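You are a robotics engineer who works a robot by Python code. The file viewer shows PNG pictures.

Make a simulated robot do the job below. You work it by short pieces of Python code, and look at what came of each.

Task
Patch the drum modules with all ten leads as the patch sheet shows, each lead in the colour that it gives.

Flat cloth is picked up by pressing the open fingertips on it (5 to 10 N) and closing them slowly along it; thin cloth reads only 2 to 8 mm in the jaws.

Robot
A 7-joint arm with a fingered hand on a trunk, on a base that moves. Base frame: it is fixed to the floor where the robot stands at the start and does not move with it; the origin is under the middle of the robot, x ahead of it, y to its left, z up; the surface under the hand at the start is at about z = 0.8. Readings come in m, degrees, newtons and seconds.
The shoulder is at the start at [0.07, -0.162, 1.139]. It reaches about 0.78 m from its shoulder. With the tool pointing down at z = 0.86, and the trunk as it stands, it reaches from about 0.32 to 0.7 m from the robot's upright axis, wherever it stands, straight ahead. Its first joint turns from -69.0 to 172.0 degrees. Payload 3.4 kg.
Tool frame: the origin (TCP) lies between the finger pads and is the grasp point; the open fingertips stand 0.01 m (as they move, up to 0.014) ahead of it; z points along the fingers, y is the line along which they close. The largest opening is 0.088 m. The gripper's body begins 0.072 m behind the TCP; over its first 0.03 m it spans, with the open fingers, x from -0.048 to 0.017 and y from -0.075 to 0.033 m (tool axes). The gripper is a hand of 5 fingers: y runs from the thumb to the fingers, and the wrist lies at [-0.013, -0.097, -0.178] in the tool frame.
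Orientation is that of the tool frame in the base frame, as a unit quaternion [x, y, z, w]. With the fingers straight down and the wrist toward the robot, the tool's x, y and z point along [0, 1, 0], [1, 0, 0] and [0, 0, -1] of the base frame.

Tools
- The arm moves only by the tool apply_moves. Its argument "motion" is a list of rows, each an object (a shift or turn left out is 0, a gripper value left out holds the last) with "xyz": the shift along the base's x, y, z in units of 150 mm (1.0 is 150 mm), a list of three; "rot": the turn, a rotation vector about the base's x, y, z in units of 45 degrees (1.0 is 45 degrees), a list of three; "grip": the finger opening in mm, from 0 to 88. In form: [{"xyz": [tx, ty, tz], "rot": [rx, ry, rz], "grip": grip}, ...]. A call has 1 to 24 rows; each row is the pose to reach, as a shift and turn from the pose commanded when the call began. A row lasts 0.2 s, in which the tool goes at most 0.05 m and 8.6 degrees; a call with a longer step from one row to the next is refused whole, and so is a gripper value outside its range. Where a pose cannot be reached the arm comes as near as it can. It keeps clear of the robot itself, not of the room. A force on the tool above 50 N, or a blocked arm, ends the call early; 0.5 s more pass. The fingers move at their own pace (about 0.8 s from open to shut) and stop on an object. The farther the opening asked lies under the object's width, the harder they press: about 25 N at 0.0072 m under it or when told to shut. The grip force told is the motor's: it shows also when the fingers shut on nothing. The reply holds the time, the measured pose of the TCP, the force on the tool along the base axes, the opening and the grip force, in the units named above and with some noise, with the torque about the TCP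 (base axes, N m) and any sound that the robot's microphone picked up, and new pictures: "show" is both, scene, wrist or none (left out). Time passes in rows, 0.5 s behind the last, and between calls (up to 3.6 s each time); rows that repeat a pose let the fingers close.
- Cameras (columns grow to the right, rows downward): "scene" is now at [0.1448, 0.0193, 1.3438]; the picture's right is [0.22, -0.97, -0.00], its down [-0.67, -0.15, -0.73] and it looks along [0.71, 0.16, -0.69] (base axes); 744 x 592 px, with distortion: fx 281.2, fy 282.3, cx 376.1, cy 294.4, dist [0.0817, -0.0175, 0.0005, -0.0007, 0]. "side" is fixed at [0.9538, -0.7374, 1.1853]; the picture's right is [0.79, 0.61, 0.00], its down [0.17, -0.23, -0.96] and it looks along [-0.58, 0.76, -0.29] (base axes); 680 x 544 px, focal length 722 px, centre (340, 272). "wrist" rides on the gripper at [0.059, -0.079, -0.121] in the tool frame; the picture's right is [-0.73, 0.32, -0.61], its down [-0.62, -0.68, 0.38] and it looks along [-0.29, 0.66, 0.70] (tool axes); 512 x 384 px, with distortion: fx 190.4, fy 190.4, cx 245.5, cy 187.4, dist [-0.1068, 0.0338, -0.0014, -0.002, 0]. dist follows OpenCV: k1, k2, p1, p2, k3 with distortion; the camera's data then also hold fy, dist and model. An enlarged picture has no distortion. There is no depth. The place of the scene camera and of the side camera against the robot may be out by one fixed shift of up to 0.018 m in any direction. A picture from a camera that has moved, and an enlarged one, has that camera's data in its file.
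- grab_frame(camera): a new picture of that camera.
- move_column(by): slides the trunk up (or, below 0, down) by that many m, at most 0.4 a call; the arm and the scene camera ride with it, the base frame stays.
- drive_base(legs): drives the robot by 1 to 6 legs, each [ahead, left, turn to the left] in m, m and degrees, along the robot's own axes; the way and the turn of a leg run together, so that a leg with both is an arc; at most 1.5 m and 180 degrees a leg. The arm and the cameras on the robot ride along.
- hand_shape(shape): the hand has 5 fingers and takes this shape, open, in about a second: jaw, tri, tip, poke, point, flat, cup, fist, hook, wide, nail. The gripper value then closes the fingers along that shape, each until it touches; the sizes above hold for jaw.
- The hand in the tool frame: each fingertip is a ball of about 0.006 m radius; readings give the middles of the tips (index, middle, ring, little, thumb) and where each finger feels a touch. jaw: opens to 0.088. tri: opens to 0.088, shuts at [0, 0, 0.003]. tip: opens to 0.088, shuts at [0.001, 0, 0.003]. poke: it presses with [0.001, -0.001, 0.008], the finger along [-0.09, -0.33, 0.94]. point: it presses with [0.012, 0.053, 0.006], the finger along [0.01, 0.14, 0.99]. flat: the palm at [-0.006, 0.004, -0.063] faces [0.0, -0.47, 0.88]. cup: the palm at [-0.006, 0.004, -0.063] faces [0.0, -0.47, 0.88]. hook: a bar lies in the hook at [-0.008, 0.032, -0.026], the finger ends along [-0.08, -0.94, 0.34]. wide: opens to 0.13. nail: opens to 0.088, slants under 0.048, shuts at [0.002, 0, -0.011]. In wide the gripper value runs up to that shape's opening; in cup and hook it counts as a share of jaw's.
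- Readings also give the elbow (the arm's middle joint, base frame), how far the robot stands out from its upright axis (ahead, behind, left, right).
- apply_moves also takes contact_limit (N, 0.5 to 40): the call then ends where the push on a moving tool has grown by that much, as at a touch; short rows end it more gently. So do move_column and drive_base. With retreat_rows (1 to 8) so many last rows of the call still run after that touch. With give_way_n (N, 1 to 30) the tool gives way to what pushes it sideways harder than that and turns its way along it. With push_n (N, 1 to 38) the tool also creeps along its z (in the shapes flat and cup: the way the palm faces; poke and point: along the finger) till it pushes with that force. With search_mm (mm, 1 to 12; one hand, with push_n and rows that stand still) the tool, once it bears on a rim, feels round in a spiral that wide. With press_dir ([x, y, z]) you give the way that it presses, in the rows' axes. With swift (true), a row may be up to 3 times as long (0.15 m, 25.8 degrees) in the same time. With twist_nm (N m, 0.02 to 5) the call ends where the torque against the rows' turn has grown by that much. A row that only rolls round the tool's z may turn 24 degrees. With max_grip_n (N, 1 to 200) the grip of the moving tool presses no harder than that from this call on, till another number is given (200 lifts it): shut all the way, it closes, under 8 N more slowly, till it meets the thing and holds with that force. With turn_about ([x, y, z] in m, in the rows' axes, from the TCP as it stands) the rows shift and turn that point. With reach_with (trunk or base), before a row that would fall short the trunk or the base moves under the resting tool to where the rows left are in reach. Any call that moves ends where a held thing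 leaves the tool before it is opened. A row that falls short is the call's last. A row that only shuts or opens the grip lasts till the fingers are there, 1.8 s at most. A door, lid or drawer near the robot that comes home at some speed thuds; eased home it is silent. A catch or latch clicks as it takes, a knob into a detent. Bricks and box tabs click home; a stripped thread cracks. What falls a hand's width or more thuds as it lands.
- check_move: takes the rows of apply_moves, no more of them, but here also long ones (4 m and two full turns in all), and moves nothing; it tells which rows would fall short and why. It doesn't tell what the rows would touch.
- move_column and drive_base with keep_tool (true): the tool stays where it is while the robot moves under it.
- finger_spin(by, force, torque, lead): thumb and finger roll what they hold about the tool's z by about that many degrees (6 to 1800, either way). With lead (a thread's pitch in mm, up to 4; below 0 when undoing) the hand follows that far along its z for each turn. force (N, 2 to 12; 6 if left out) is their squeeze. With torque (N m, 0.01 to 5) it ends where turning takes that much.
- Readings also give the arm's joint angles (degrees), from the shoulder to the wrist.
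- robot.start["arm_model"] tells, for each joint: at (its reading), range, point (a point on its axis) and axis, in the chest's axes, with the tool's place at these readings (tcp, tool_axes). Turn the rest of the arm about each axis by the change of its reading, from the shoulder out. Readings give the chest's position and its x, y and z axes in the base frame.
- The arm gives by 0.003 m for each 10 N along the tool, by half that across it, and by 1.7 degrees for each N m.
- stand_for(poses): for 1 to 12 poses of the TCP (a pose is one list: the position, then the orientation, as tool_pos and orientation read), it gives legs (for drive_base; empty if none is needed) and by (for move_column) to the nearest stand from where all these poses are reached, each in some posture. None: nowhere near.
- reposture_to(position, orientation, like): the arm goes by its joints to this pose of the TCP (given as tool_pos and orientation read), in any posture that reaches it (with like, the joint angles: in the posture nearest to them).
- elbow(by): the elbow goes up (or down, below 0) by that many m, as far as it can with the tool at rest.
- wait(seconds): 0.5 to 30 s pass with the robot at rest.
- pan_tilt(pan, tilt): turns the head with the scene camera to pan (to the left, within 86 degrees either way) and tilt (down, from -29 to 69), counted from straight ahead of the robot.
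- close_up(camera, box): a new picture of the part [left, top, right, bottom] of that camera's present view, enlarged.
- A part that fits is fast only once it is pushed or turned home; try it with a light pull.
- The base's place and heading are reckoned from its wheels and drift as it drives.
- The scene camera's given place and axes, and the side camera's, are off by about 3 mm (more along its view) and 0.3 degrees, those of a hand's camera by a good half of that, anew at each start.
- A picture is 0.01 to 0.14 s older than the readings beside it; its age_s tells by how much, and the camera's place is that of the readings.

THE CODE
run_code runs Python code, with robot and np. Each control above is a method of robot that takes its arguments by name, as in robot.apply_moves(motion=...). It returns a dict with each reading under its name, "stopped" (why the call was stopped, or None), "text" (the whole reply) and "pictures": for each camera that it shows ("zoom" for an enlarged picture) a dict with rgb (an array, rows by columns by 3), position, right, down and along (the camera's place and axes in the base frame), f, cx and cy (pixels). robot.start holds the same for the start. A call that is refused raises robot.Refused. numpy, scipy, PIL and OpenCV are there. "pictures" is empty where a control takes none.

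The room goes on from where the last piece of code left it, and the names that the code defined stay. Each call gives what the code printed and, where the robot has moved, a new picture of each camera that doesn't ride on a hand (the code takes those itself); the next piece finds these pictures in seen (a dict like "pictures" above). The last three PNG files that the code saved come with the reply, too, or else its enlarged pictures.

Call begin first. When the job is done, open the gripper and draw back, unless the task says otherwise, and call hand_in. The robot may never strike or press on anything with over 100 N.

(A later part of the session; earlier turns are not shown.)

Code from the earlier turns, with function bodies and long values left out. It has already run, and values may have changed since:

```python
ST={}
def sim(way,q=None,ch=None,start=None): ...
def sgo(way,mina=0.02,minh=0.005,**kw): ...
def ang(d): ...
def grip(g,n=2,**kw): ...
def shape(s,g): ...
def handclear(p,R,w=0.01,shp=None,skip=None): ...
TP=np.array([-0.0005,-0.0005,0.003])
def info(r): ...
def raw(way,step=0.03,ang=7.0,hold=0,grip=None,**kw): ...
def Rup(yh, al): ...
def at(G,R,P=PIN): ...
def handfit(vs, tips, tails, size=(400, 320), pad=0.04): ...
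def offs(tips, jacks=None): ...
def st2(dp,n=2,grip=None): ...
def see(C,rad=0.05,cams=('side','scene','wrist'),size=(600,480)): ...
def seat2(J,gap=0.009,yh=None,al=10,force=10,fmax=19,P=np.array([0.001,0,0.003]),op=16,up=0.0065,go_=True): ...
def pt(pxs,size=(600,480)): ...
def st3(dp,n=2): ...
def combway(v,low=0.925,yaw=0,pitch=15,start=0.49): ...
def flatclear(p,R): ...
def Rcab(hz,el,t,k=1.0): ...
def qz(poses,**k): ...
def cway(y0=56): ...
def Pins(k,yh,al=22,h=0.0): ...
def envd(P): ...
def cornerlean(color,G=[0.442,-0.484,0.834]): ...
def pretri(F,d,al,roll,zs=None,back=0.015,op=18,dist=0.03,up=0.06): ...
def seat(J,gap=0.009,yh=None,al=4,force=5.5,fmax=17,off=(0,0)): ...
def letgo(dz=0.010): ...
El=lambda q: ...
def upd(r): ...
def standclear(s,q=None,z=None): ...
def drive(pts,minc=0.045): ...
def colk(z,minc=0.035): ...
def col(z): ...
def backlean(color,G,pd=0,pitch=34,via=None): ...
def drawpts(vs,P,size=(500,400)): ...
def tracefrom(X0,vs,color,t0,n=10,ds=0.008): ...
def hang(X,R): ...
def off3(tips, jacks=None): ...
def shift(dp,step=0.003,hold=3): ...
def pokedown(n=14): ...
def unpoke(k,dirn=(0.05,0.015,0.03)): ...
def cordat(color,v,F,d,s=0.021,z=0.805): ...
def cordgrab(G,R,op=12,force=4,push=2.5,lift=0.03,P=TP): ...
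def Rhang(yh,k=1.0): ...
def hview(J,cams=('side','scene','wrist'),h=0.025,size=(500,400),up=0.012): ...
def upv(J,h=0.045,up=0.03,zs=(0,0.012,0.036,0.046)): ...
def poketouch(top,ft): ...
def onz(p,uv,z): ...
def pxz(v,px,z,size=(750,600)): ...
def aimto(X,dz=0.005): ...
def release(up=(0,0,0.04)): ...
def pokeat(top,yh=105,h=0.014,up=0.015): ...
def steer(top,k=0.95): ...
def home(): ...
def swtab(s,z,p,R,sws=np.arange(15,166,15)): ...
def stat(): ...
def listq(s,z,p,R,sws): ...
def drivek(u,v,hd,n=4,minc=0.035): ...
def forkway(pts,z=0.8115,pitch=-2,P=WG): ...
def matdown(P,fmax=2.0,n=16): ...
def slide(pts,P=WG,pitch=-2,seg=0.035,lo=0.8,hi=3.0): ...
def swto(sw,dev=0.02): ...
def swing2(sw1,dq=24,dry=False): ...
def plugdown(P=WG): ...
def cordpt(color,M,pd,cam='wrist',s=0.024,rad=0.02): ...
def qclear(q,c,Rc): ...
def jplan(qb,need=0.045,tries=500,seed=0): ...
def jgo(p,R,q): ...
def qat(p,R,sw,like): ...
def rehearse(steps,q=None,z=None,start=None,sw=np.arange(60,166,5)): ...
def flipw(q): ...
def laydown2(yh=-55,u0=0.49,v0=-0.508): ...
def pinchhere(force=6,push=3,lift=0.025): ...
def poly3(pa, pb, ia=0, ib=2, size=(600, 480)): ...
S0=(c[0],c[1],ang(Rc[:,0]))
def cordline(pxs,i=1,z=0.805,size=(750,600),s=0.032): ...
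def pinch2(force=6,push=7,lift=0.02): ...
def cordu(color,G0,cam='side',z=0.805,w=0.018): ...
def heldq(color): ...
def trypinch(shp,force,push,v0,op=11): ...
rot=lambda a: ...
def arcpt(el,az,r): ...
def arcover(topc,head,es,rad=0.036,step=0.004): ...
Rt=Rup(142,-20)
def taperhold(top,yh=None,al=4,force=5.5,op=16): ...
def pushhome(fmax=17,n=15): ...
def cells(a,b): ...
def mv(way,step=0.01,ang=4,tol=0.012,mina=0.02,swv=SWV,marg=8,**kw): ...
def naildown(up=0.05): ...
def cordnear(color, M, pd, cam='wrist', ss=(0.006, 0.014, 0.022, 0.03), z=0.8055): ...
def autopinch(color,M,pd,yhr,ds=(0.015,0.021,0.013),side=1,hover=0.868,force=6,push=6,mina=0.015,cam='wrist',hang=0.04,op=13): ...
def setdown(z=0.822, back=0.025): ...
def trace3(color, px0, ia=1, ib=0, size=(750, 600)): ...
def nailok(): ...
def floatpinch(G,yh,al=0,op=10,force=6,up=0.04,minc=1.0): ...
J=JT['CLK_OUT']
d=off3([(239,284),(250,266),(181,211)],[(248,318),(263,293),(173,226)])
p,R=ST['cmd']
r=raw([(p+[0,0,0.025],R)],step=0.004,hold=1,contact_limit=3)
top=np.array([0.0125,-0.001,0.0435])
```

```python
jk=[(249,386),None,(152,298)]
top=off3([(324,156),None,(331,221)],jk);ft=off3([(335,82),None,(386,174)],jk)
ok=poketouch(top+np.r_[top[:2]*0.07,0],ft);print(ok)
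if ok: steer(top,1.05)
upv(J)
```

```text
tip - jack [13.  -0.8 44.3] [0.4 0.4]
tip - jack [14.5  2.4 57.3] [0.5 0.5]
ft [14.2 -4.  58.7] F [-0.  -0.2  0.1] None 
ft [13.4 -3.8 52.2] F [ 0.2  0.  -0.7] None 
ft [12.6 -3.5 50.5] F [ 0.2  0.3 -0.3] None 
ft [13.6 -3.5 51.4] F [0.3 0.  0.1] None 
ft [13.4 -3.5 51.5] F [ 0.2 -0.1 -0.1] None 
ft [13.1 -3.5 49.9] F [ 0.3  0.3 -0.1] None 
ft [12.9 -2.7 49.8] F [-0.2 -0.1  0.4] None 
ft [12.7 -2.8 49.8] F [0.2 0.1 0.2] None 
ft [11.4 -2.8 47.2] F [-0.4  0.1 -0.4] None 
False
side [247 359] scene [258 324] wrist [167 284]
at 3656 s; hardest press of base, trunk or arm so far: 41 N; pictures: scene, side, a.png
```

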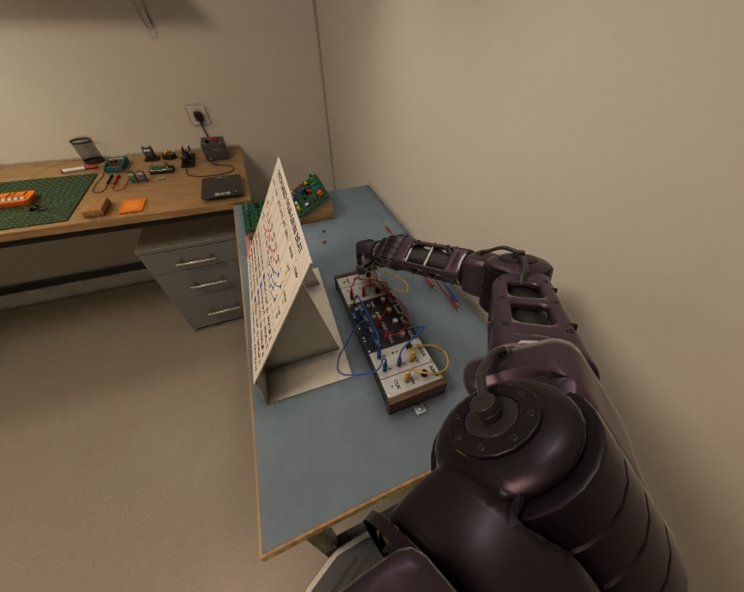

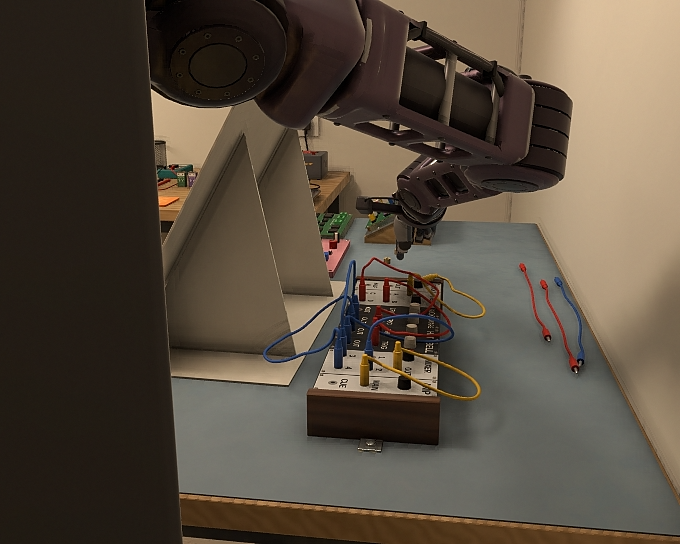

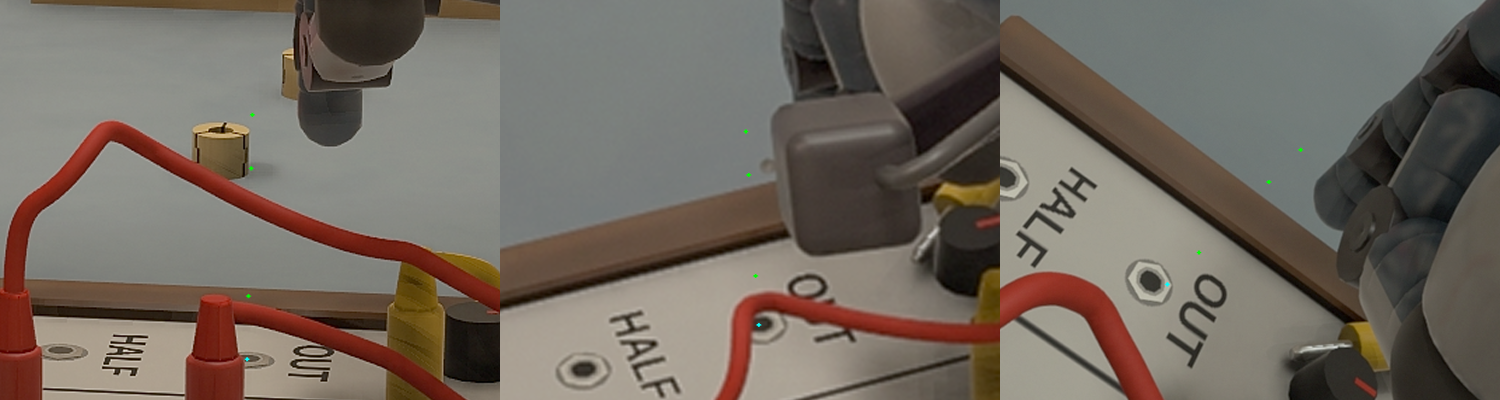

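```python
p,R=ST['cmd'];raw([(p+[0,0,0.03],R)],step=0.008,hold=1);shape('tri',10)
sgo([at([0.47,-0.055,0.925],Rup(88,0),TP)],step=0.012,ang=4,quiet=True,hold=2);stat()
see([0.475,-0.055,0.855],0.05)
```

```text
z 1.210 sw 83 clear [0.151 0.12 ] [63, 61, -63, 49, 69, -48, 16] [ 0.47  -0.055  0.93 ]
at 3662 s; hardest press of base, trunk or arm so far: 41 N; pictures: scene, side, a.png
```

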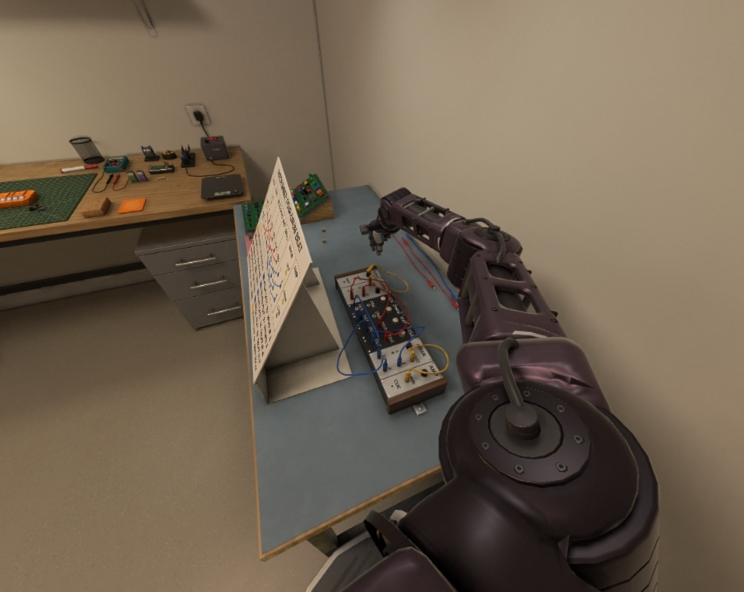

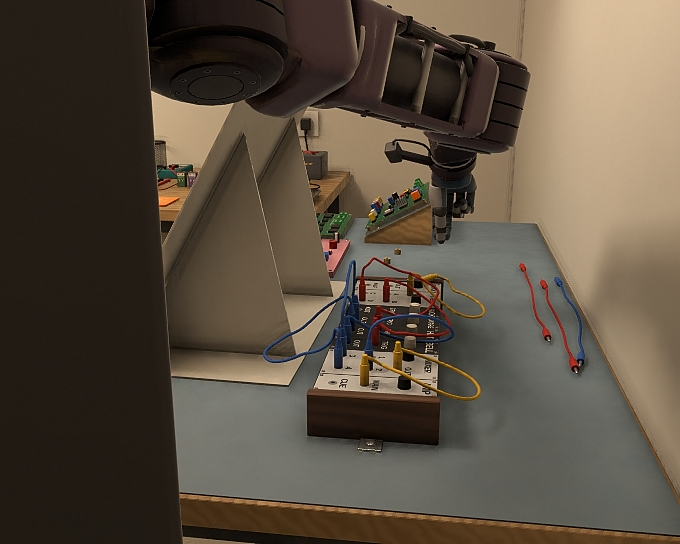

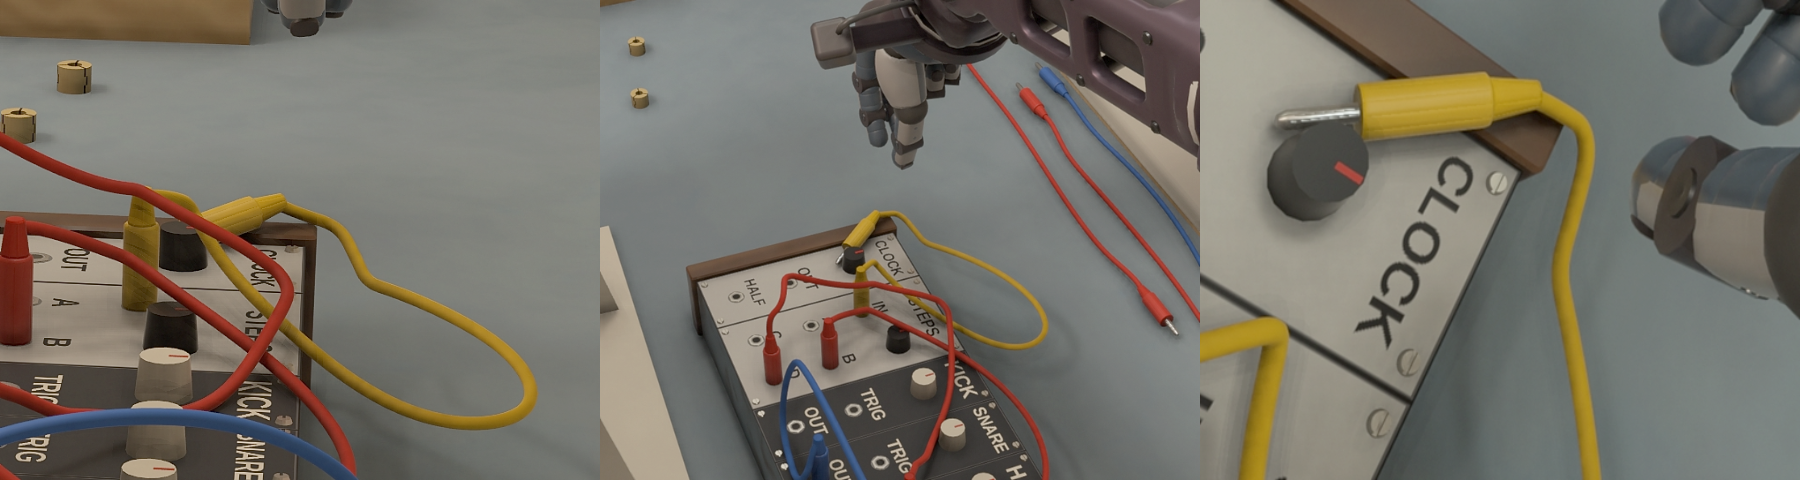

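```python
C3=poly3([(1543,97),(1565,110),(1584,135),(1582,180),(1566,235),(1560,270)],[(285,205),(315,215),(340,231),(355,255),(370,278),(400,290)],2,0)
print(np.r_[0,np.cumsum(np.linalg.norm(np.diff(C3,axis=0),axis=1))].round(3))
best=[]
for i,G in enumerate([C3[2],0.5*(C3[2]+C3[3])]):
    G=G+[0,0,0.0015]
    for yh in (55,70,85):
        for t in (0,12,22):
            p_,R_=at(G,Rt(yh,t),TP);hc=handclear(p_,R_,0.009,'tri')[0]
            print(i,yh,t,hc[:2],'|',swtab(S0,1.21,p_,R_,[75,90,105]),'|',swtab(S0,1.17,p_,R_,[75,90,105]))
```

```text
[ 0.4693 -0.0311  0.8581] [0.3 0.3]
[ 0.475  -0.0296  0.8561] [0. 0.]
[ 0.482 -0.03   0.853] [0. 0.]
[ 0.4853 -0.0381  0.8534] [0. 0.]
[ 0.4854 -0.0504  0.8571] [0. 0.]
[ 0.4879 -0.0556  0.855 ] [0. 0.]
[0.    0.006 0.014 0.023 0.035 0.042]
0 55 0 (-5.5, 'cheek') |   --     --     --   |   --     --     --  
0 55 12 (-7.0, 'cheek') | 127/17 124/17 119/17 | 125/28 127/29 129/29
0 55 22 (-7.0, 'cheek') | 103/28 105/28 108/28 | 100/27 103/29 106/31
0 70 0 (-5.5, 'cheek') |   --     --     --   |   --     --     --  
0 70 12 (-7.0, 'cheek') | 127/24 129/24 131/24 | 124/34 127/34 130/34
0 70 22 (-7.0, 'cheek') | 103/34 105/34 108/34 | 100/41 103/43 106/43
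0 85 0 (-5.4, 'cheek') |   --     --     --   |   --     --     --  
0 85 12 (-6.8, 'cheek') | 128/19 129/19 131/19 | 125/31 127/31 129/31
0 85 22 (-7.0, 'cheek') | 103/31 105/31 108/31 | 100/40 103/40 106/40
1 55 0 (-4.1, 'cheek') |   --     --     --   |   --     --     --  
1 55 12 (-4.8, 'cheek') | 128/21 129/21 130/21 | 125/27 127/30 130/32
1 55 22 (-5.3, 'cheek') | 103/31 106/31 108/31 | 100/26 103/28 106/30
1 70 0 (-2.9, 'cheek') |   --     --     --   | 126/ 8 125/ 8 123/ 8
1 70 12 (-3.5, 'cheek') | 127/27 129/27 132/27 | 124/36 127/36 130/36
1 70 22 (-4.0, 'cheek') | 103/36 106/36 108/36 | 100/40 103/42 107/45
1 85 0 (-2.2, 'cheek') |   --     --     --   |   --     --     --  
1 85 12 (-2.7, 'cheek') | 128/22 129/22 131/22 | 125/33 127/33 130/33
1 85 22 (-3.3, 'cheek') | 103/33 106/33 108/33 | 100/42 103/42 106/42
at 3662 s; hardest press of base, trunk or arm so far: 41 N; pictures: none, as the robot has not moved
```

```python
Tq,e1=pt([(283,202),(878,214),(1541,96)]);B1,e2=pt([(333,225),(897,215),(1582,132)]);B2,e3=pt([(370,280),(920,243),(1560,265)]);print(Tq,e1,B1,e2,B2,e3)
def floatpinch(G,yh,t=0,op=10,force=6,up=0.04,minc=1.0,R=None):
    G=np.array(G,float);R=Rt(yh,t) if R is None else R;hc=[h for h in handclear(*at(G,R,TP),op/1e3,'tri')];hc2=handclear(*at(G,R,TP),0.0,'tri');print(G.round(4),hc[:2],hc2[0]);assert hc[0][0]>minc
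    sgo([at(G+[0,0,up],R,TP),at(G+[0,0,0.01],R,TP)],step=0.008,ang=4,hold=1,quiet=True,contact_limit=3,grip=op,minh=-0.003)
    r=raw([at(G,R,TP)],step=0.002,hold=2,contact_limit=2.5);info(r)
    r=grip(0,6,max_grip_n=force);info(r);return R
for a in (0,0.15,0.3):
    for yh in (50,65,80):
        G=B1+a*(B2-B1)+[0,0,0.002];print(a,yh,handclear(*at(G,Rt(yh,10),TP),0.008,'tri')[0],sim([at(G+[0,0,0.04],Rt(yh,10),TP),at(G,Rt(yh,10),TP)])['marg'])
```

```text
[ 0.4687 -0.0318  0.8591] [0.3 0.3 0.5] [ 0.483  -0.0288  0.8517] [0.8 0.2 1.1] [ 0.493  -0.0489  0.8416] [1.8 1.8 0.7]
0 50 (-7.0, 'cheek', [0, -10, 3]) 12
0 65 (-7.0, 'cheek', [0, -10, 3]) 30
0 80 (-7.0, 'cheek', [0, -10, 3]) 28
0.15 50 (-7.0, 'cheek', [0, -10, 3]) 20
0.15 65 (-6.5, 'cheek', [0, -10, 3]) 32
0.15 80 (-5.6, 'cheek', [0, -10, 3]) 30
0.3 50 (-5.1, 'case', [0, -10, 3]) 24
0.3 65 (-4.0, 'case', [0, -10, 3]) 34
0.3 80 (-2.6, 'cheek', [7, 10, 3]) 32
at 3662 s; hardest press of base, trunk or arm so far: 41 N; pictures: none, as the robot has not moved
```

```python
C3=poly3([(1560,265),(1566,315),(1580,385),(1590,455)],[(897,215),(910,232),(920,243),(945,253),(975,268),(1010,290),(1035,310)],2,1)
print(pt([None,(878,214),(1541,96)]))
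C3=C3+(B2-C3[0])*0.5;L=np.r_[0,np.cumsum(np.linalg.norm(np.diff(C3,axis=0),axis=1))];print(C3.round(4),L.round(3),ang(C3[-1]-C3[0]))
G=np.array([np.interp(0.016,L,C3[:,k]) for k in range(3)])
for yh,t in ((60,12),(70,12),(75,18)): print(yh,t,handclear(*at(G,Rt(yh,t),TP),0.011,'tri')[0],sim([at(G+[0,0,0.04],Rt(yh,t),TP),at(G,Rt(yh,t),TP)]))
R=floatpinch(G,70,15,op=11);see(G+[-0.01,0,0.005],0.04)
```

```text
[ 0.4937 -0.0489  0.8398] [0. 0.]
[ 0.4989 -0.0566  0.8402] [0. 0.]
[ 0.5092 -0.0651  0.8363] [0. 0.]
[ 0.5188 -0.0739  0.8323] [0. 0.]
(array([ 0.4687, -0.0315,  0.8587]), array([0.4, 0.4]))
[[ 0.4934 -0.0489  0.8407]
 [ 0.4986 -0.0566  0.8411]
 [ 0.5089 -0.065   0.8372]
 [ 0.5185 -0.0739  0.8333]] [0.    0.009 0.023 0.037] -44.77292176181739
60 12 (5.5, 'case', [0, -20, -14]) {'q': array([ 50.,  56., -67.,  49.,  29., -42.,  76.]), 'arm': 0.095, 'hand': 0.035, 'marg': 33, 'err': 0.0, 'jump': 13, 'sw': 92}
70 12 (8.9, 'case', [0, -20, -14]) {'q': array([ 48.,  59., -66.,  50.,  34., -33.,  65.]), 'arm': 0.095, 'hand': 0.036, 'marg': 37, 'err': 0.0, 'jump': 12, 'sw': 94}
75 18 (9.8, 'case', [0, -21, -18]) {'q': array([ 42.,  61., -61.,  54.,  21., -27.,  74.]), 'arm': 0.081, 'hand': 0.034, 'marg': 40, 'err': 0.0, 'jump': 15, 'sw': 95}
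[ 0.5036 -0.0607  0.8392] [(8.4, 'case', [0, -20, -14]), (13.5, 'cheek', [7, 17, -8])] (9.1, 'case', [0, -19, -14])
w 0.0114 g 0.1 F [0.1 0.3 0.2] tips [[7.2, 11.1, 2.6], [-7.1, 10.0, 3.3], [0.1, -12.1, 1.8]] touch [None, None, None]  
w 0.0000 g 6.3 F [-0.1  0.8  0.6] tips [[8.0, 0.8, 4.0], [-6.3, 1.6, 4.5], [0.0, -5.9, 3.6]] touch [None, None, None]
at 3670 s; hardest press of base, trunk or arm so far: 41 N; pictures: scene, side, a.png
```

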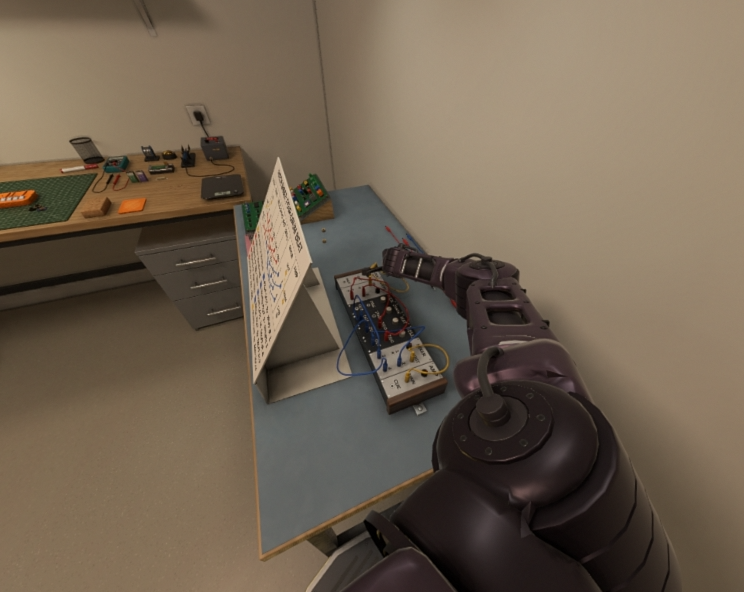

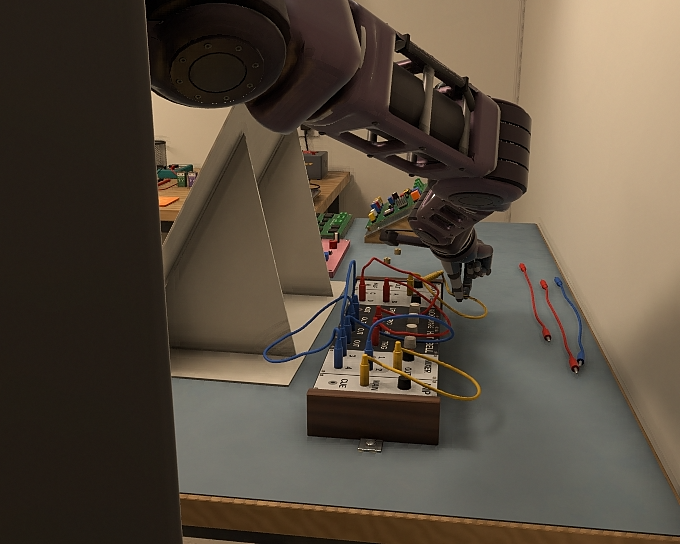

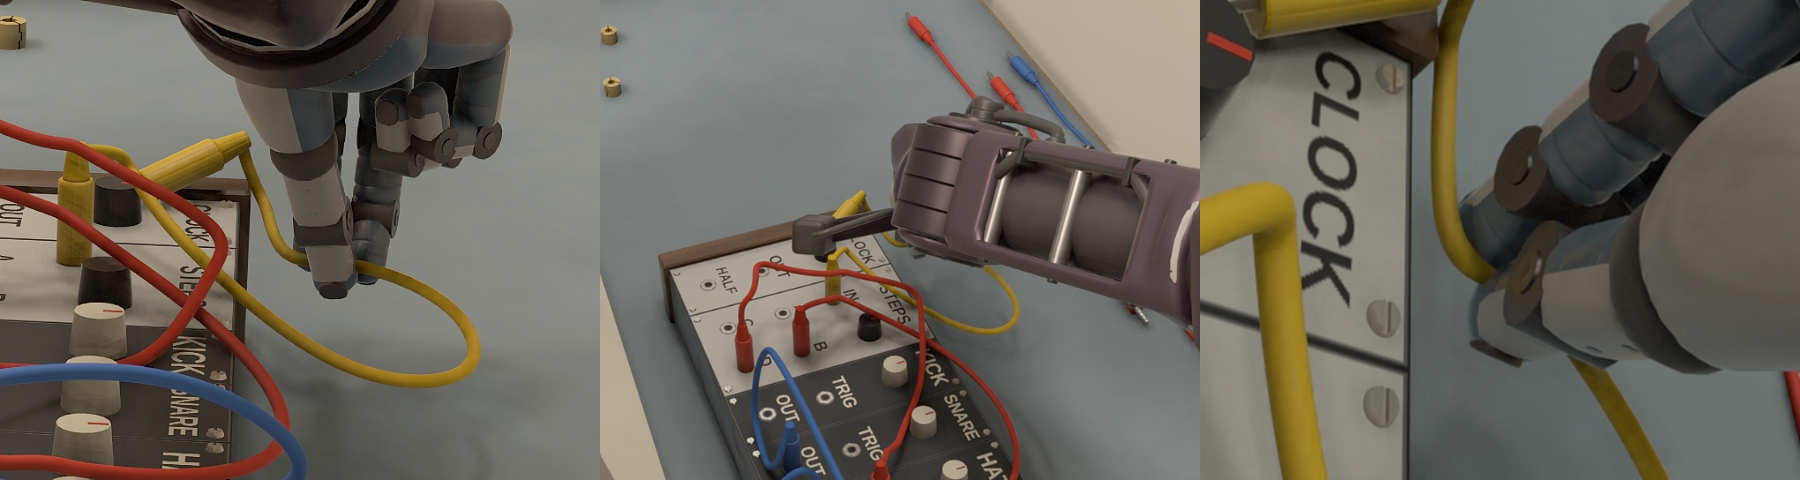

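```python
import inspect
names=[k for k,v in globals().items() if inspect.isfunction(v)]
out=[]
for k in names:
    f=globals()[k]
    try: out.append(f"{k}{inspect.signature(f)}@{f.__code__.co_filename}")
    except Exception as e: pass
print('; '.join(out))
stat()
```

```text
, hold=0, grip=None, **kw)@code63; pinch()@code32; info(r)@code61; grip(g, n=2, **kw)@code36; touchdown(G, Rk, lim=2, z0=0.815, z1=0.803)@code36; find(color, views, near, rad=0.06, z=0.807)@redef202; alpha(d)@code40; beta(d)@code40; mkd(a, b)@code40; fithand(vs, color, HP, rng=0.003, da=12, sig=0.6)@code84; see(C, rad=0.05, cams=('side', 'scene', 'wrist'), size=(600, 480))@code223; laydown(M, a, al=90, z=0.8085)@code41; shot(cams=('side', 'wrist'), size=(400, 320))@code42; los(X, q=None, C=None)@code44; shape(s, g)@code46; locate(color, M, cam='wrist', z=None, rad=0.04, pd=None)@code199; nailgrab(F, d, al=90, back=0.014, force=5, op=21, lift=0.024)@code54; colk(z, minc=0.025)@code281; hoff(n=3, al=33)@code50; turnto(G1, R1, n=1, P=array([ 0.0004, -0.0005,  0.003 ]), **kw)@code51; pitched(a, el, s=1, al=90)@code53; cr(a, b)@code59; elev(d)@code59; fitfree(views, color, F0, d0, tipz=None, sig=0.6, rng=0.004, da=12)@code59; ovs(vs, size=(400, 320), pad=0.04)@code59; Rgrasp(d, al)@code59; cyl(P, c, r, z0, z1)@code60; handclear(p, R, w=0.01, shp=None, skip=None)@code60; tipgrab(color, M, al=33, back=0.015, force=7)@code71; guess(vs, color, M, rad=0.04)@code74; move(way, tol=0.02, step=0.025, ang=6, rows=True, **kw)@code169; approach(p, R, like=None, zs=None, clear=0.05)@code78; Rgr(d, al, roll)@code81; trigrab(color, F, d, al, roll, back=0.015, force=3.5, op=18, cams=('side', 'wrist'), refit=True)@code178; totool(v)@code84; upright(R, d)@code86; tipT()@code86; measure(color, cams=('side', 'wrist', 'scene'),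 da=5, rng=0.0015)@code86; Rv(yh, tilt=0)@code106; Rup(yh, al)@code107; nailpick(color, F, d, al=90, back=0.014, dyaw=0, op=21)@redef203; tipgrab2(F, d, al=33, back=0.015, force=6)@code112; at(G, R, P=array([ 0.0004, -0.0005,  0.003 ]))@code113; slerp(R0, R1, a)@code113; blend(Gs, q1, R1, P=array([ 0.0004, -0.0005,  0.003 ]), fr=None)@code114; flatgrab(F, d, al=91, roll=3, back=0.014, force=4.5, op=20, lift=0.015, push=3)@code120; pickroll(F, d, als=(26, 30, 34), rolls=range(-60, 61, 10), back=0.015, op=0.018, cap=6)@code126; elb(by)@code127; aimview(J=None, cams=('side',), h=0.025, size=(500, 400), keep=False)@code181; click(tips, ups=None, lines=None, w=None)@code181; over(J, h=0.005, up=True)@code130; Fm(r)@code131; enter(J, dx=(0, 0), fmax=3.3, depth=0.009)@code131; seat(J, gap=0.009, yh=None, al=4, force=5.5, fmax=17, off=(0, 0))@code271; step_(dp, n=2)@code135; leave(k)@code136; cablept(color, v1, px, v2, size=(600, 480), zr=(0.8, 1.1))@code137; Rx(R, a)@code139; sweep(v, u0=0.5, z=0.935, u1=0.285, z1=0.875, R=array([[-0.8192,  0.    , -0.5736],
       [ 0.    ,  1.    ,  0.    ],
       [ 0.5736,  0.    , -0.8192]]))@code149; f_(p, R, like=None, zs=None, clear=0.05)@code78; Rplate(yaw=0, pitch=15, lean=0)@code155; goto(G, R, P=array([ 0.0015,  0.    , -0.011 ]), zc=None, like=None, zsafe=1.03)@code158; register(cams=('scene', 'wrist'), srch=0.02)@code161; tryz(way, zs=(1.14, 1.22, 1.3, 1.38, 1.45))@code162; posecost(p, R, z, swv=array([  0,  15,  30,  45,  60,  75,  90, 105, 120, 135, 150, 165, 180]))@code163; scan(G, R, P=array([ 0.0015,  0.    , -0.011 ]), rolls=(-40, -20, 0, 20), zs=(1.22, 1.3, 1.38, 1.45))@code163; reach(G, R, P=array([ 0.0015,  0.    , -0.011 ]), zs=(1.22, 1.26, 1.3, 1.34, 1.38, 1.42), up=0.12, minsw=90)@code164; hop(p, R, q, tol=15)@code167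; swing(sw1, dry=False, stepd=18)@code167; lean(color, G, pd, pitch=34, zc=1.28, via=None)@code172; fitlean(color, M, pd, cams=('side', 'scene', 'wrist'), el=-38, rng=0.008, da=25)@code172; pickgrasp(F, d, zs=None, als=(24, 28, 32), rolls=range(-60, 61, 10), back=0.015, op=0.018, pref=0, sws=array([ 30,  40,  50,  60,  70,  80,  90, 100, 110, 120]))@code178; losq(X, q, z, C)@code180; jackposes(k, yhs, zs=(1.22, 1.28, 1.34, 1.4), al=14, h=0.04, top=6)@code180; Rfor(yh)@code181; tipat(X, R)@code181; standcost(s, p, R, zs=array([1.14, 1.2 , 1.26, 1.32, 1.38, 1.44]), sws=array([ 30,  45,  60,  75,  90, 105, 120]))@code182; stp(dp, n=2)@code191; redefine(src)@code199; pretri(F, d, al, roll, zs=None, back=0.015, op=18, dist=0.03, up=0.06)@code267; zscan(poses, zs=(1.15, 1.2, 1.25, 1.3, 1.35, 1.4, 1.44), sws=array([ 30,  40,  50,  60,  70,  80,  90, 100, 110, 120]))@code205; handfit(vs, tips, tails, size=(400, 320), pad=0.04)@code209; offs(tips, jacks=None)@code214; st2(dp, n=2, grip=None)@code223; seat2(J, gap=0.009, yh=None, al=10, force=10, fmax=19, P=array([0.001, 0.   , 0.003]), op=16, up=0.0065, go_=True)@code226; pt(pxs, size=(600, 480))@code228; st3(dp, n=2)@code232; combway(v, low=0.925, yaw=0, pitch=15, start=0.49)@code236; flatclear(p, R)@code237; Rcab(hz, el, t, k=1.0)@code243; qz(poses, **k)@code250; cway(y0=56)@code254; Pins(k, yh, al=22, h=0.0)@code255; _envd0(P)@code17; cornerlean(color, G=[0.442, -0.484, 0.834])@code263; letgo(dz=0.01)@code271; El(q)@code278; _upd0(r)@code12; standclear(s, q=None, z=None)@code281; backlean(color, G, pd=0, pitch=34, via=None)@code283; tracefrom(X0, vs, color, t0, n=10, ds=0.008)@code285; drawpts(vs, P, size=(500, 400))@code284; hang(X, R)@code292; hview(J, cams=('side', 'scene', 'wrist'), h=0.025, size=(500, 400), up=0.012)@code315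; off3(tips, jacks=None)@code294; shift(dp, step=0.003, hold=3)@code294; pokedown(n=14)@code302; unpoke(k, dirn=(0.05, 0.015, 0.03))@code304; cordat(color, v, F, d, s=0.021, z=0.805)@code305; cordgrab(G, R, op=12, force=4, push=2.5, lift=0.03, P=array([-0.0005, -0.0005,  0.003 ]))@code306; Rhang(yh, k=1.0)@code314; upv(J, h=0.045, up=0.03, zs=(0, 0.012, 0.036, 0.046))@code330; poketouch(top, ft)@code340; pxz(v, px, z, size=(750, 600))@code351; aimto(X, dz=0.005)@code365; release(up=(0, 0, 0.04))@code368; pokeat(top, yh=105, h=0.014, up=0.015)@code369; steer(top, k=0.95)@code370; home()@code372; Rt(yh, t)@<string>; swtab(s, z, p, R, sws=array([ 15,  30,  45,  60,  75,  90, 105, 120, 135, 150, 165]))@code377; stat()@code379; listq(s, z, p, R, sws)@code383; drivek(u, v, hd, n=4, minc=0.035)@code385; forkway(pts, z=0.8115, pitch=-2, P=array([-0.002 ,  0.0715, -0.0115]))@code387; matdown(P, fmax=2.0, n=16)@code389; slide(pts, P=array([-0.002 ,  0.0715, -0.0115]), pitch=-2, seg=0.035, lo=0.8, hi=3.0)@code390; swto(sw, dev=0.02)@code405; swing2(sw1, dq=24, dry=False)@code406; plugdown(P=array([-0.002 ,  0.0715, -0.0115]))@code409; cordpt(color, M, pd, cam='wrist', s=0.024, rad=0.02)@code421; qclear(q, c, Rc)@code423; jplan(qb, need=0.045, tries=500, seed=0)@code423; jgo(p, R, q)@code423; qat(p, R, sw, like)@code423; rehearse(steps, q=None, z=None, start=None, sw=array([ 60,  65,  70,  75,  80,  85,  90,  95, 100, 105, 110, 115, 120, 125, 130, 135, 140, 145, 150, 155, 160, 165]))@code426; flipw(q)@code427; laydown2(yh=-55, u0=0.49, v0=-0.508)@code431; pinchhere(force=6, push=3, lift=0.025)@code435; poly3(pa, pb, ia=0, ib=2, size=(600, 480))@code458; cordline(pxs, i=1, z=0.805, size=(750, 600), s=0.032)@code496; pinch2(force=6, push=7, lift=0.02)@code501; cordu(color, G0, cam='side',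 z=0.805, w=0.018)@code540; heldq(color)@code540; trypinch(shp, force, push, v0, op=11)@code540; rot(a)@code546; arcpt(el, az, r)@code560; arcover(topc, head, es, rad=0.036, step=0.004)@code575; taperhold(top, yh=None, al=4, force=5.5, op=16)@code597; pushhome(fmax=17, n=15)@code598; cells(a, b)@code603; mv(way, step=0.01, ang=4, tol=0.012, mina=0.02, swv=array([ 30,  35,  40,  45,  50,  55,  60,  65,  70,  75,  80,  85,  90,  95, 100, 105, 110, 115, 120, 125, 130, 135, 140, 145, 150, 155, 160, 165]), marg=8, **kw)@code610; naildown(up=0.05)@code611; cordnear(color, M, pd, cam='wrist', ss=(0.006, 0.014, 0.022, 0.03), z=0.8055)@code612; autopinch(color, M, pd, yhr, ds=(0.015, 0.021, 0.013), side=1, hover=0.868, force=6, push=6, mina=0.015, cam='wrist', hang=0.04, op=13)@code620; setdown(z=0.822, back=0.025)@code620; trace3(color, px0, ia=1, ib=0, size=(750, 600))@code621; nailok()@code624; floatpinch(G, yh, t=0, op=10, force=6, up=0.04, minc=1.0, R=None)@code655
z 1.210 sw 95 clear [0.091 0.037] [46, 60, -65, 54, 26, -34, 74] [ 0.503 -0.061  0.843]
at 3670 s; hardest press of base, trunk or arm so far: 41 N; pictures: none, as the robot has not moved
```

```python
import io,contextlib,ast,re
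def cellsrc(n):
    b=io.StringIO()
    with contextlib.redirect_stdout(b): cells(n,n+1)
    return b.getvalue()
def src(name):
    f=globals()[name];fn=f.__code__.co_filename
    m=re.search(r'(\d+)',fn)
    if not m: print('??',name);return
    s=cellsrc(int(m.group(1)));L=s.split('\n');out=[];on=False
    for l in L:
        if l.startswith('def '+name+'('): on=True;out=[l];continue
        if on:
            if l.startswith((' ','\t')): out.append(l)
            else: on=False
    print('\n'.join(out))
for n in 'mv naildown nailok autopinch setdown taperhold pushhome pokeat poketouch steer pokedown home unpoke leave hview off3 aimto upv'.split(): src(n)
```

```text
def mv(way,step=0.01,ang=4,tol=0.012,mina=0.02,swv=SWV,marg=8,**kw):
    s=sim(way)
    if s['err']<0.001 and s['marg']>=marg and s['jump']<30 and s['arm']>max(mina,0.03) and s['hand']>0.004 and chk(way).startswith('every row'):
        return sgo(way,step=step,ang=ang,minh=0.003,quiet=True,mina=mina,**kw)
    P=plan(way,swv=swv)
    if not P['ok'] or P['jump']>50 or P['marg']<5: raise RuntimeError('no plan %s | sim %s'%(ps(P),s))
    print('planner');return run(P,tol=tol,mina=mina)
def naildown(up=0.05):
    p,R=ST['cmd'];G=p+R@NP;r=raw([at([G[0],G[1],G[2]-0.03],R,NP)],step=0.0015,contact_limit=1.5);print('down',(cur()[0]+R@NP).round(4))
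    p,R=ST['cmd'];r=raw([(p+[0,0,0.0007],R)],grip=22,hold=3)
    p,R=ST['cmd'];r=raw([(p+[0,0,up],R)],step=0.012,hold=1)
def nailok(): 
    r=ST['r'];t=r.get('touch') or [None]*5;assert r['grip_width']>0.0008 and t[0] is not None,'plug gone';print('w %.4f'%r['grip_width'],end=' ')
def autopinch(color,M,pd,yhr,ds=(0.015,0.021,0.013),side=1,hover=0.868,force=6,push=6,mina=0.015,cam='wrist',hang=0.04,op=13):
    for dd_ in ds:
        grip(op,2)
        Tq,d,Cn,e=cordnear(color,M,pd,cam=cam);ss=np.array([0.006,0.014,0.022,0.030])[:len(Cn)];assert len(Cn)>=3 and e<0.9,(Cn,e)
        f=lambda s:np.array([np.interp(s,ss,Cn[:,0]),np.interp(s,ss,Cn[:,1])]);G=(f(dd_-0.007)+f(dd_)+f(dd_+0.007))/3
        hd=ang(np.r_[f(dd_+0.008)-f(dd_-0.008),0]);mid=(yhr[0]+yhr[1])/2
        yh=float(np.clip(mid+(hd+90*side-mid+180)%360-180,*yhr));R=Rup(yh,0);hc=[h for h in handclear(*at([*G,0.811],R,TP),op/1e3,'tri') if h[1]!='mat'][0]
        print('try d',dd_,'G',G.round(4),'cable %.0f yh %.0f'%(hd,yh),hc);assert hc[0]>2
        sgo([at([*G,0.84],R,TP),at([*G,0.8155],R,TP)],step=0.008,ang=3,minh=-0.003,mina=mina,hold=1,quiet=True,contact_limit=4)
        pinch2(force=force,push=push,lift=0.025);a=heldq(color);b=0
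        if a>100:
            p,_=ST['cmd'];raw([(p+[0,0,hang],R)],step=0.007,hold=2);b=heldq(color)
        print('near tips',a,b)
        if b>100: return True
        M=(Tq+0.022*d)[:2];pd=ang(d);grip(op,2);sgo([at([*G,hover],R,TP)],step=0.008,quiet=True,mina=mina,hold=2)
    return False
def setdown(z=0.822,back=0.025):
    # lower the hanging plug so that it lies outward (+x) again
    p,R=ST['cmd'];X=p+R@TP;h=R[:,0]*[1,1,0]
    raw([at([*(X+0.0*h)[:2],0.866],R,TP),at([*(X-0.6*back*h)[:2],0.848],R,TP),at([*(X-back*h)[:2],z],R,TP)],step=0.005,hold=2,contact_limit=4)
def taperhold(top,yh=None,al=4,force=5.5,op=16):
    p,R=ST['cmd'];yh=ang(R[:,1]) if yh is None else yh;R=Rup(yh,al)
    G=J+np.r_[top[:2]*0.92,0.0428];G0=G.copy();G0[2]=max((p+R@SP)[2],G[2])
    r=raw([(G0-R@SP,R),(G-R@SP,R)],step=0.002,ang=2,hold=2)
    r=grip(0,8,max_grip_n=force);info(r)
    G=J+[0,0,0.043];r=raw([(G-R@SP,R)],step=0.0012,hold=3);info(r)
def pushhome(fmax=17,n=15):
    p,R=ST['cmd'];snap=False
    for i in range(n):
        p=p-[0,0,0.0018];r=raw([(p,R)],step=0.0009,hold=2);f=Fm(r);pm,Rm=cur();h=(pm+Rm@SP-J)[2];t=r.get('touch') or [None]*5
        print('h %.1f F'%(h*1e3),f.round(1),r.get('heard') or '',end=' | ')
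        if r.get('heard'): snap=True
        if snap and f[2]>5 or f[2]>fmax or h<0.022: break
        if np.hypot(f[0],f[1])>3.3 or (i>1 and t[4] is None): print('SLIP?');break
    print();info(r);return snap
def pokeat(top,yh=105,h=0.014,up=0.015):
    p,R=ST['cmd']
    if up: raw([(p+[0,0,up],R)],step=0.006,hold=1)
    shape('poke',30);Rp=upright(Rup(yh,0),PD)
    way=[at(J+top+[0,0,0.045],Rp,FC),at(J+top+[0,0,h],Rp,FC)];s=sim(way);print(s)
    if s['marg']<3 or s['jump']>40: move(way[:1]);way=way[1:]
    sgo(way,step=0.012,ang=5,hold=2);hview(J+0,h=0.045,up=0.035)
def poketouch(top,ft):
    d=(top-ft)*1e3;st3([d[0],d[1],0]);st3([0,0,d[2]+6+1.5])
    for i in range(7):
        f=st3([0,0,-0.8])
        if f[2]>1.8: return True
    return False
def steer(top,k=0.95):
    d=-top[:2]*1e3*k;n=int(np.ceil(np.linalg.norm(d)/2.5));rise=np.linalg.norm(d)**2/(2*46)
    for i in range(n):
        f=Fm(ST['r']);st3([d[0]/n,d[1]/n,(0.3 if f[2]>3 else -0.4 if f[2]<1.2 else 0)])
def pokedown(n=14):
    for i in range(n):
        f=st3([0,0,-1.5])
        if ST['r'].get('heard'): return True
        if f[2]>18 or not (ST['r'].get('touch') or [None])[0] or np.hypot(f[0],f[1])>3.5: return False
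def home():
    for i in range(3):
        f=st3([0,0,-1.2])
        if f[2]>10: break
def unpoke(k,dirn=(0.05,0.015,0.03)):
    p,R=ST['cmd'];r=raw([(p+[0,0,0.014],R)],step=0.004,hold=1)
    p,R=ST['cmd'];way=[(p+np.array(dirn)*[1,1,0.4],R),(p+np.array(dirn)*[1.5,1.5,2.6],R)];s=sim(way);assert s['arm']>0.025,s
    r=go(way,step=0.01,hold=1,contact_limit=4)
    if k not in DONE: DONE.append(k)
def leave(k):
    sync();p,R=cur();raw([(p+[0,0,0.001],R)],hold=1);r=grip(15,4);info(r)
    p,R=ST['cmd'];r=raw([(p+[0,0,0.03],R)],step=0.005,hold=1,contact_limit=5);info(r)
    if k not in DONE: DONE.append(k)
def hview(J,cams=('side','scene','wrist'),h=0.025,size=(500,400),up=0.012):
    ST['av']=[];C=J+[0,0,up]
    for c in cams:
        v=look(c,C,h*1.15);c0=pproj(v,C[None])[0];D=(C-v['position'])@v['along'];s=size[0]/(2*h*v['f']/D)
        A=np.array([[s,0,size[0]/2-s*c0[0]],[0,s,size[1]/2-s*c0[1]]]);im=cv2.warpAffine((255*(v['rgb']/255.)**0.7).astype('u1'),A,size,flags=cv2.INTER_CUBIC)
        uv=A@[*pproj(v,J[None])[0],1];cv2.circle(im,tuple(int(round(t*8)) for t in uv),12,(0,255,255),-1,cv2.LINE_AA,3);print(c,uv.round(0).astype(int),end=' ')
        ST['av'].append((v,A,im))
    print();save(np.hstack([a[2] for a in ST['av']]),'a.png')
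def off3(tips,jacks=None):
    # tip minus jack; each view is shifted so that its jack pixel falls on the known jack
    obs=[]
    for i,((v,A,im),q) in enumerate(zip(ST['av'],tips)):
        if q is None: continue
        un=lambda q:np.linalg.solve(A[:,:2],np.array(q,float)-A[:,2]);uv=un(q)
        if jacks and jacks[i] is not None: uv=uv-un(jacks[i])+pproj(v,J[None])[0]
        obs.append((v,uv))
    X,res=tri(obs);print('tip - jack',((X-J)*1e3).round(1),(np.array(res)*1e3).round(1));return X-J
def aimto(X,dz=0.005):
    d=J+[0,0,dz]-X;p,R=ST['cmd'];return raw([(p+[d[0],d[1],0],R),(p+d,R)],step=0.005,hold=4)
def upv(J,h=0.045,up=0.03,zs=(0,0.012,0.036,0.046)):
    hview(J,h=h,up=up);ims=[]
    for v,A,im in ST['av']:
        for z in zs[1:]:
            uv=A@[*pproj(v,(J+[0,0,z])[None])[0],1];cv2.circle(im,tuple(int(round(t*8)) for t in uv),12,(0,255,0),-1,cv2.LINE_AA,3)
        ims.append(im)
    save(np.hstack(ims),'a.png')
at 3670 s; hardest press of base, trunk or arm so far: 41 N; pictures: none, as the robot has not moved
```

```python
for n in 'see pt nailgrab locate nailpick shift at Rup sgo raw heldq handclear colk stat poly3 trace3 cordnear pxz'.split(): src(n)
print(cellsrc(657),cellsrc(658))
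```

```text
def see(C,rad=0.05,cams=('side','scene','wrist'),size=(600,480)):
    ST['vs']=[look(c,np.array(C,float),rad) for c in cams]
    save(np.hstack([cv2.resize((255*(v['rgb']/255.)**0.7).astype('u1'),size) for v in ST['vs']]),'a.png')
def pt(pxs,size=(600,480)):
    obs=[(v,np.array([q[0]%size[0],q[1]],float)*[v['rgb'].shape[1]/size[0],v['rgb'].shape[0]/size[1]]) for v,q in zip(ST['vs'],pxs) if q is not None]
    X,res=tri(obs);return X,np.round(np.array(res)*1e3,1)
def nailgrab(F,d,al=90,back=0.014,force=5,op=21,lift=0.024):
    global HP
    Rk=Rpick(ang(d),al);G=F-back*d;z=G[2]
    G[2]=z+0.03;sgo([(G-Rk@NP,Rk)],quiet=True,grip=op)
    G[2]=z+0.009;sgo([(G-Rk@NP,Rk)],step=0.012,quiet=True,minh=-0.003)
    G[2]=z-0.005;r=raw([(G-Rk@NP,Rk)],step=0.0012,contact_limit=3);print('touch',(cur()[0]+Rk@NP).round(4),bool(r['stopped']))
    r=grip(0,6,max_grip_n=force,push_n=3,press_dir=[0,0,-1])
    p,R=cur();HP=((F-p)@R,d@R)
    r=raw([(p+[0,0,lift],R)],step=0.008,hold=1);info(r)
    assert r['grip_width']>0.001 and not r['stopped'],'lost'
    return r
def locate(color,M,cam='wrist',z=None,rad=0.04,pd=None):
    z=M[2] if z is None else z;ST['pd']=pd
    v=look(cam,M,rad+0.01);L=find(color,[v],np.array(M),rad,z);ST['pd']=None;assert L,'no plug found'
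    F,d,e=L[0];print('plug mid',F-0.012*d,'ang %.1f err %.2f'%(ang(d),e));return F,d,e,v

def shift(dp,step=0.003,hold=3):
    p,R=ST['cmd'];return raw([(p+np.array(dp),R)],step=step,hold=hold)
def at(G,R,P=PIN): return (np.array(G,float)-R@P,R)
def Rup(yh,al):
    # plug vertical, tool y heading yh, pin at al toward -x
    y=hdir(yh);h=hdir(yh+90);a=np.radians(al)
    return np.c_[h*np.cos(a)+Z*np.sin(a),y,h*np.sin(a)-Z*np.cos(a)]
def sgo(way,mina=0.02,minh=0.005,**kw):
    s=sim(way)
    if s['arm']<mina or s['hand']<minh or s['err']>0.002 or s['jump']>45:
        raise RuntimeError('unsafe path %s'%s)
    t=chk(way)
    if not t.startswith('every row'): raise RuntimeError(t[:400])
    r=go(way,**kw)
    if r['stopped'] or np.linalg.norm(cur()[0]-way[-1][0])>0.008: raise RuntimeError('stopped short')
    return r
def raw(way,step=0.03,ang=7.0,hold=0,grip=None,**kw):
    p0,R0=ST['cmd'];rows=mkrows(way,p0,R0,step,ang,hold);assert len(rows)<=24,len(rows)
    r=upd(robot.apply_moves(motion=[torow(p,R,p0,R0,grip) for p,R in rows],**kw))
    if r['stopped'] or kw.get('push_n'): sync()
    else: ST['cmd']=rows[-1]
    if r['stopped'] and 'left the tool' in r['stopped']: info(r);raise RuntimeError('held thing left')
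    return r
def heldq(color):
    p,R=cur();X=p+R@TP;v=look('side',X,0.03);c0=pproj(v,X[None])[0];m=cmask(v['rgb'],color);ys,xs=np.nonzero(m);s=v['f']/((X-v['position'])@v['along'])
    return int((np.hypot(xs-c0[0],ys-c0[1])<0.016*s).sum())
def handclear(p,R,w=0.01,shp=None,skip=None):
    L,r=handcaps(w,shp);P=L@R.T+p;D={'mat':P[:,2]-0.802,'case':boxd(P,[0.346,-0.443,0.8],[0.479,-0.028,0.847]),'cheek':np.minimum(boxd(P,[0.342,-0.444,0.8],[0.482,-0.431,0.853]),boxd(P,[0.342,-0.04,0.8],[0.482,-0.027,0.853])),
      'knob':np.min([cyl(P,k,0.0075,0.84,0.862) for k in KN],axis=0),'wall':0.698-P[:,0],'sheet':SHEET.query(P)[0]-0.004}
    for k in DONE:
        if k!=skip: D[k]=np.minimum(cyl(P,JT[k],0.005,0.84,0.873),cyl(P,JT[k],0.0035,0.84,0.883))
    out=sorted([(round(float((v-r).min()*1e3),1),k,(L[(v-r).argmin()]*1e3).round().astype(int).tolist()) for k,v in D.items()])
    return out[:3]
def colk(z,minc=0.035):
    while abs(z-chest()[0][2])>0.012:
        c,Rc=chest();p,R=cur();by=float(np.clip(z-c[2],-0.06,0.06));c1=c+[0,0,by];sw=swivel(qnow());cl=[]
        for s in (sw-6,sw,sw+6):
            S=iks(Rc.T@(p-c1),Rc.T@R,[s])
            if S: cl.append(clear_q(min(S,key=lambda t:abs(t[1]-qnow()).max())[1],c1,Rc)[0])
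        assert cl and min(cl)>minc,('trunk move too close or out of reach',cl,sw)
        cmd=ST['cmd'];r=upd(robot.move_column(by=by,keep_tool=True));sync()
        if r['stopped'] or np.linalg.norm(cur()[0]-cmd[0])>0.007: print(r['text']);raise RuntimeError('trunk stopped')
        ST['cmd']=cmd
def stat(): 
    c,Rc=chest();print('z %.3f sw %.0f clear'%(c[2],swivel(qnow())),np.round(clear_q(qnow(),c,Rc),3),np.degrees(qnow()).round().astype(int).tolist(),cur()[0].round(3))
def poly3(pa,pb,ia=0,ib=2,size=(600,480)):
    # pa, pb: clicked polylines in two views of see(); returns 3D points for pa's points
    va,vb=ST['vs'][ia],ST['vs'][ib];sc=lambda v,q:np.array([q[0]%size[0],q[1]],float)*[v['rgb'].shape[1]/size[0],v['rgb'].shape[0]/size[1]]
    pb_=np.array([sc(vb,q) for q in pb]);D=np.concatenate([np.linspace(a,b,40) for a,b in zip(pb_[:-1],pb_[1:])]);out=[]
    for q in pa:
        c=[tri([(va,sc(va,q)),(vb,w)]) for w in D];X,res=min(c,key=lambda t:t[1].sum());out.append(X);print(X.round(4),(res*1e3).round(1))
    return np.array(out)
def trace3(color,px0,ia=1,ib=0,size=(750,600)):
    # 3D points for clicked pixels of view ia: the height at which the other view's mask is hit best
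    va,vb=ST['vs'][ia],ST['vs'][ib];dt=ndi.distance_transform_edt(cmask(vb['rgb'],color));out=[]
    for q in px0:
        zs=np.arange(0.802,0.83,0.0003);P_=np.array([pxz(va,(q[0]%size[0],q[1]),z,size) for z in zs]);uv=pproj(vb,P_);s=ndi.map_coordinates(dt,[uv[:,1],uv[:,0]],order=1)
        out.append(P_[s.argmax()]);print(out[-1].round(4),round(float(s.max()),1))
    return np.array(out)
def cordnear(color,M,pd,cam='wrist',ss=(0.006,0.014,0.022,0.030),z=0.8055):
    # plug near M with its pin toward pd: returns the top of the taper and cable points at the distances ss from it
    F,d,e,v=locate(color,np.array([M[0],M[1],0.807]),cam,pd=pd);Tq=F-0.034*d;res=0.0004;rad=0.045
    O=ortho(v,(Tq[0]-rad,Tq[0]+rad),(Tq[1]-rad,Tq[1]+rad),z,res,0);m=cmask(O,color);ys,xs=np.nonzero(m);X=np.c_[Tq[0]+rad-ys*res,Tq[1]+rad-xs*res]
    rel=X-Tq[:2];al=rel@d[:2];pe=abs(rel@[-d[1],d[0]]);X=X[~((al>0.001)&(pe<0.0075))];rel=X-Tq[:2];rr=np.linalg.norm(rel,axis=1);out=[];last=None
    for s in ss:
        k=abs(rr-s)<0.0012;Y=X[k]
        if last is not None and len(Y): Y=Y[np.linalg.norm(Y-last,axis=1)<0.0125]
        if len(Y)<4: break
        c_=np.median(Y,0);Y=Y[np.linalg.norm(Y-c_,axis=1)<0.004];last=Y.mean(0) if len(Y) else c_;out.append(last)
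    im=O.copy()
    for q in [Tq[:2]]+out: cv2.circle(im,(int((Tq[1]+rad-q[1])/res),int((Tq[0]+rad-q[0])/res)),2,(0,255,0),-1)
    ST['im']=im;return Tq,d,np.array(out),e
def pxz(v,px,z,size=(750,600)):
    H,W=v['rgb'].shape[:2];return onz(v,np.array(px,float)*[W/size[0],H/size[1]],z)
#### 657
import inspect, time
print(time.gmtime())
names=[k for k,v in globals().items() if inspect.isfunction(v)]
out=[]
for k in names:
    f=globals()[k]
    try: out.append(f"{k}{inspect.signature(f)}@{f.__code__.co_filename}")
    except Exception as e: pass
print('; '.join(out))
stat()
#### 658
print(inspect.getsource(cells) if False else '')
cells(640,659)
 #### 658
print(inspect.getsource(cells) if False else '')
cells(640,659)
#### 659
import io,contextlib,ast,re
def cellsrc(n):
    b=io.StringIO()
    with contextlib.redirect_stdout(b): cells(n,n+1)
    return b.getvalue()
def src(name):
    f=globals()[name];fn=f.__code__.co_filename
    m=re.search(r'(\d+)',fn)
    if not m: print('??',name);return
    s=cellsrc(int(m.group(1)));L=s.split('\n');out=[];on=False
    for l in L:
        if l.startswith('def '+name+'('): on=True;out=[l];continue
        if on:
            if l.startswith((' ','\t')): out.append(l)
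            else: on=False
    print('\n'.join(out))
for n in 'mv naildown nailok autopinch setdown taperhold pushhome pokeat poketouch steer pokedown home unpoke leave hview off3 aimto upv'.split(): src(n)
at 3670 s; hardest press of base, trunk or arm so far: 41 N; pictures: none, as the robot has not moved
```

```python
p,R=ST['cmd'];X=p+R@TP;print(X)
r=raw([at([X[0],X[1],0.875],R,TP),at([0.49,-0.055,0.92],R,TP),at([0.475,-0.055,0.955],R,TP)],step=0.008,hold=3,contact_limit=5);info(r);print(heldq('y'));stat()
see([0.47,-0.06,0.91],0.08)
```

```text
[ 0.5036 -0.0607  0.8392]
w 0.0000 g 6.0 F [-0.1 -0.5  0.1] tips [[8.0, 0.8, 4.0], [-6.3, 1.6, 4.5], [0.1, -5.3, 3.9]] touch [None, None, None]  
1011
z 1.210 sw 88 clear [0.12  0.126] [58, 68, -64, 72, 34, -51, 66] [ 0.475 -0.055  0.959]
at 3676 s; hardest press of base, trunk or arm so far: 41 N; pictures: scene, side, a.png
```

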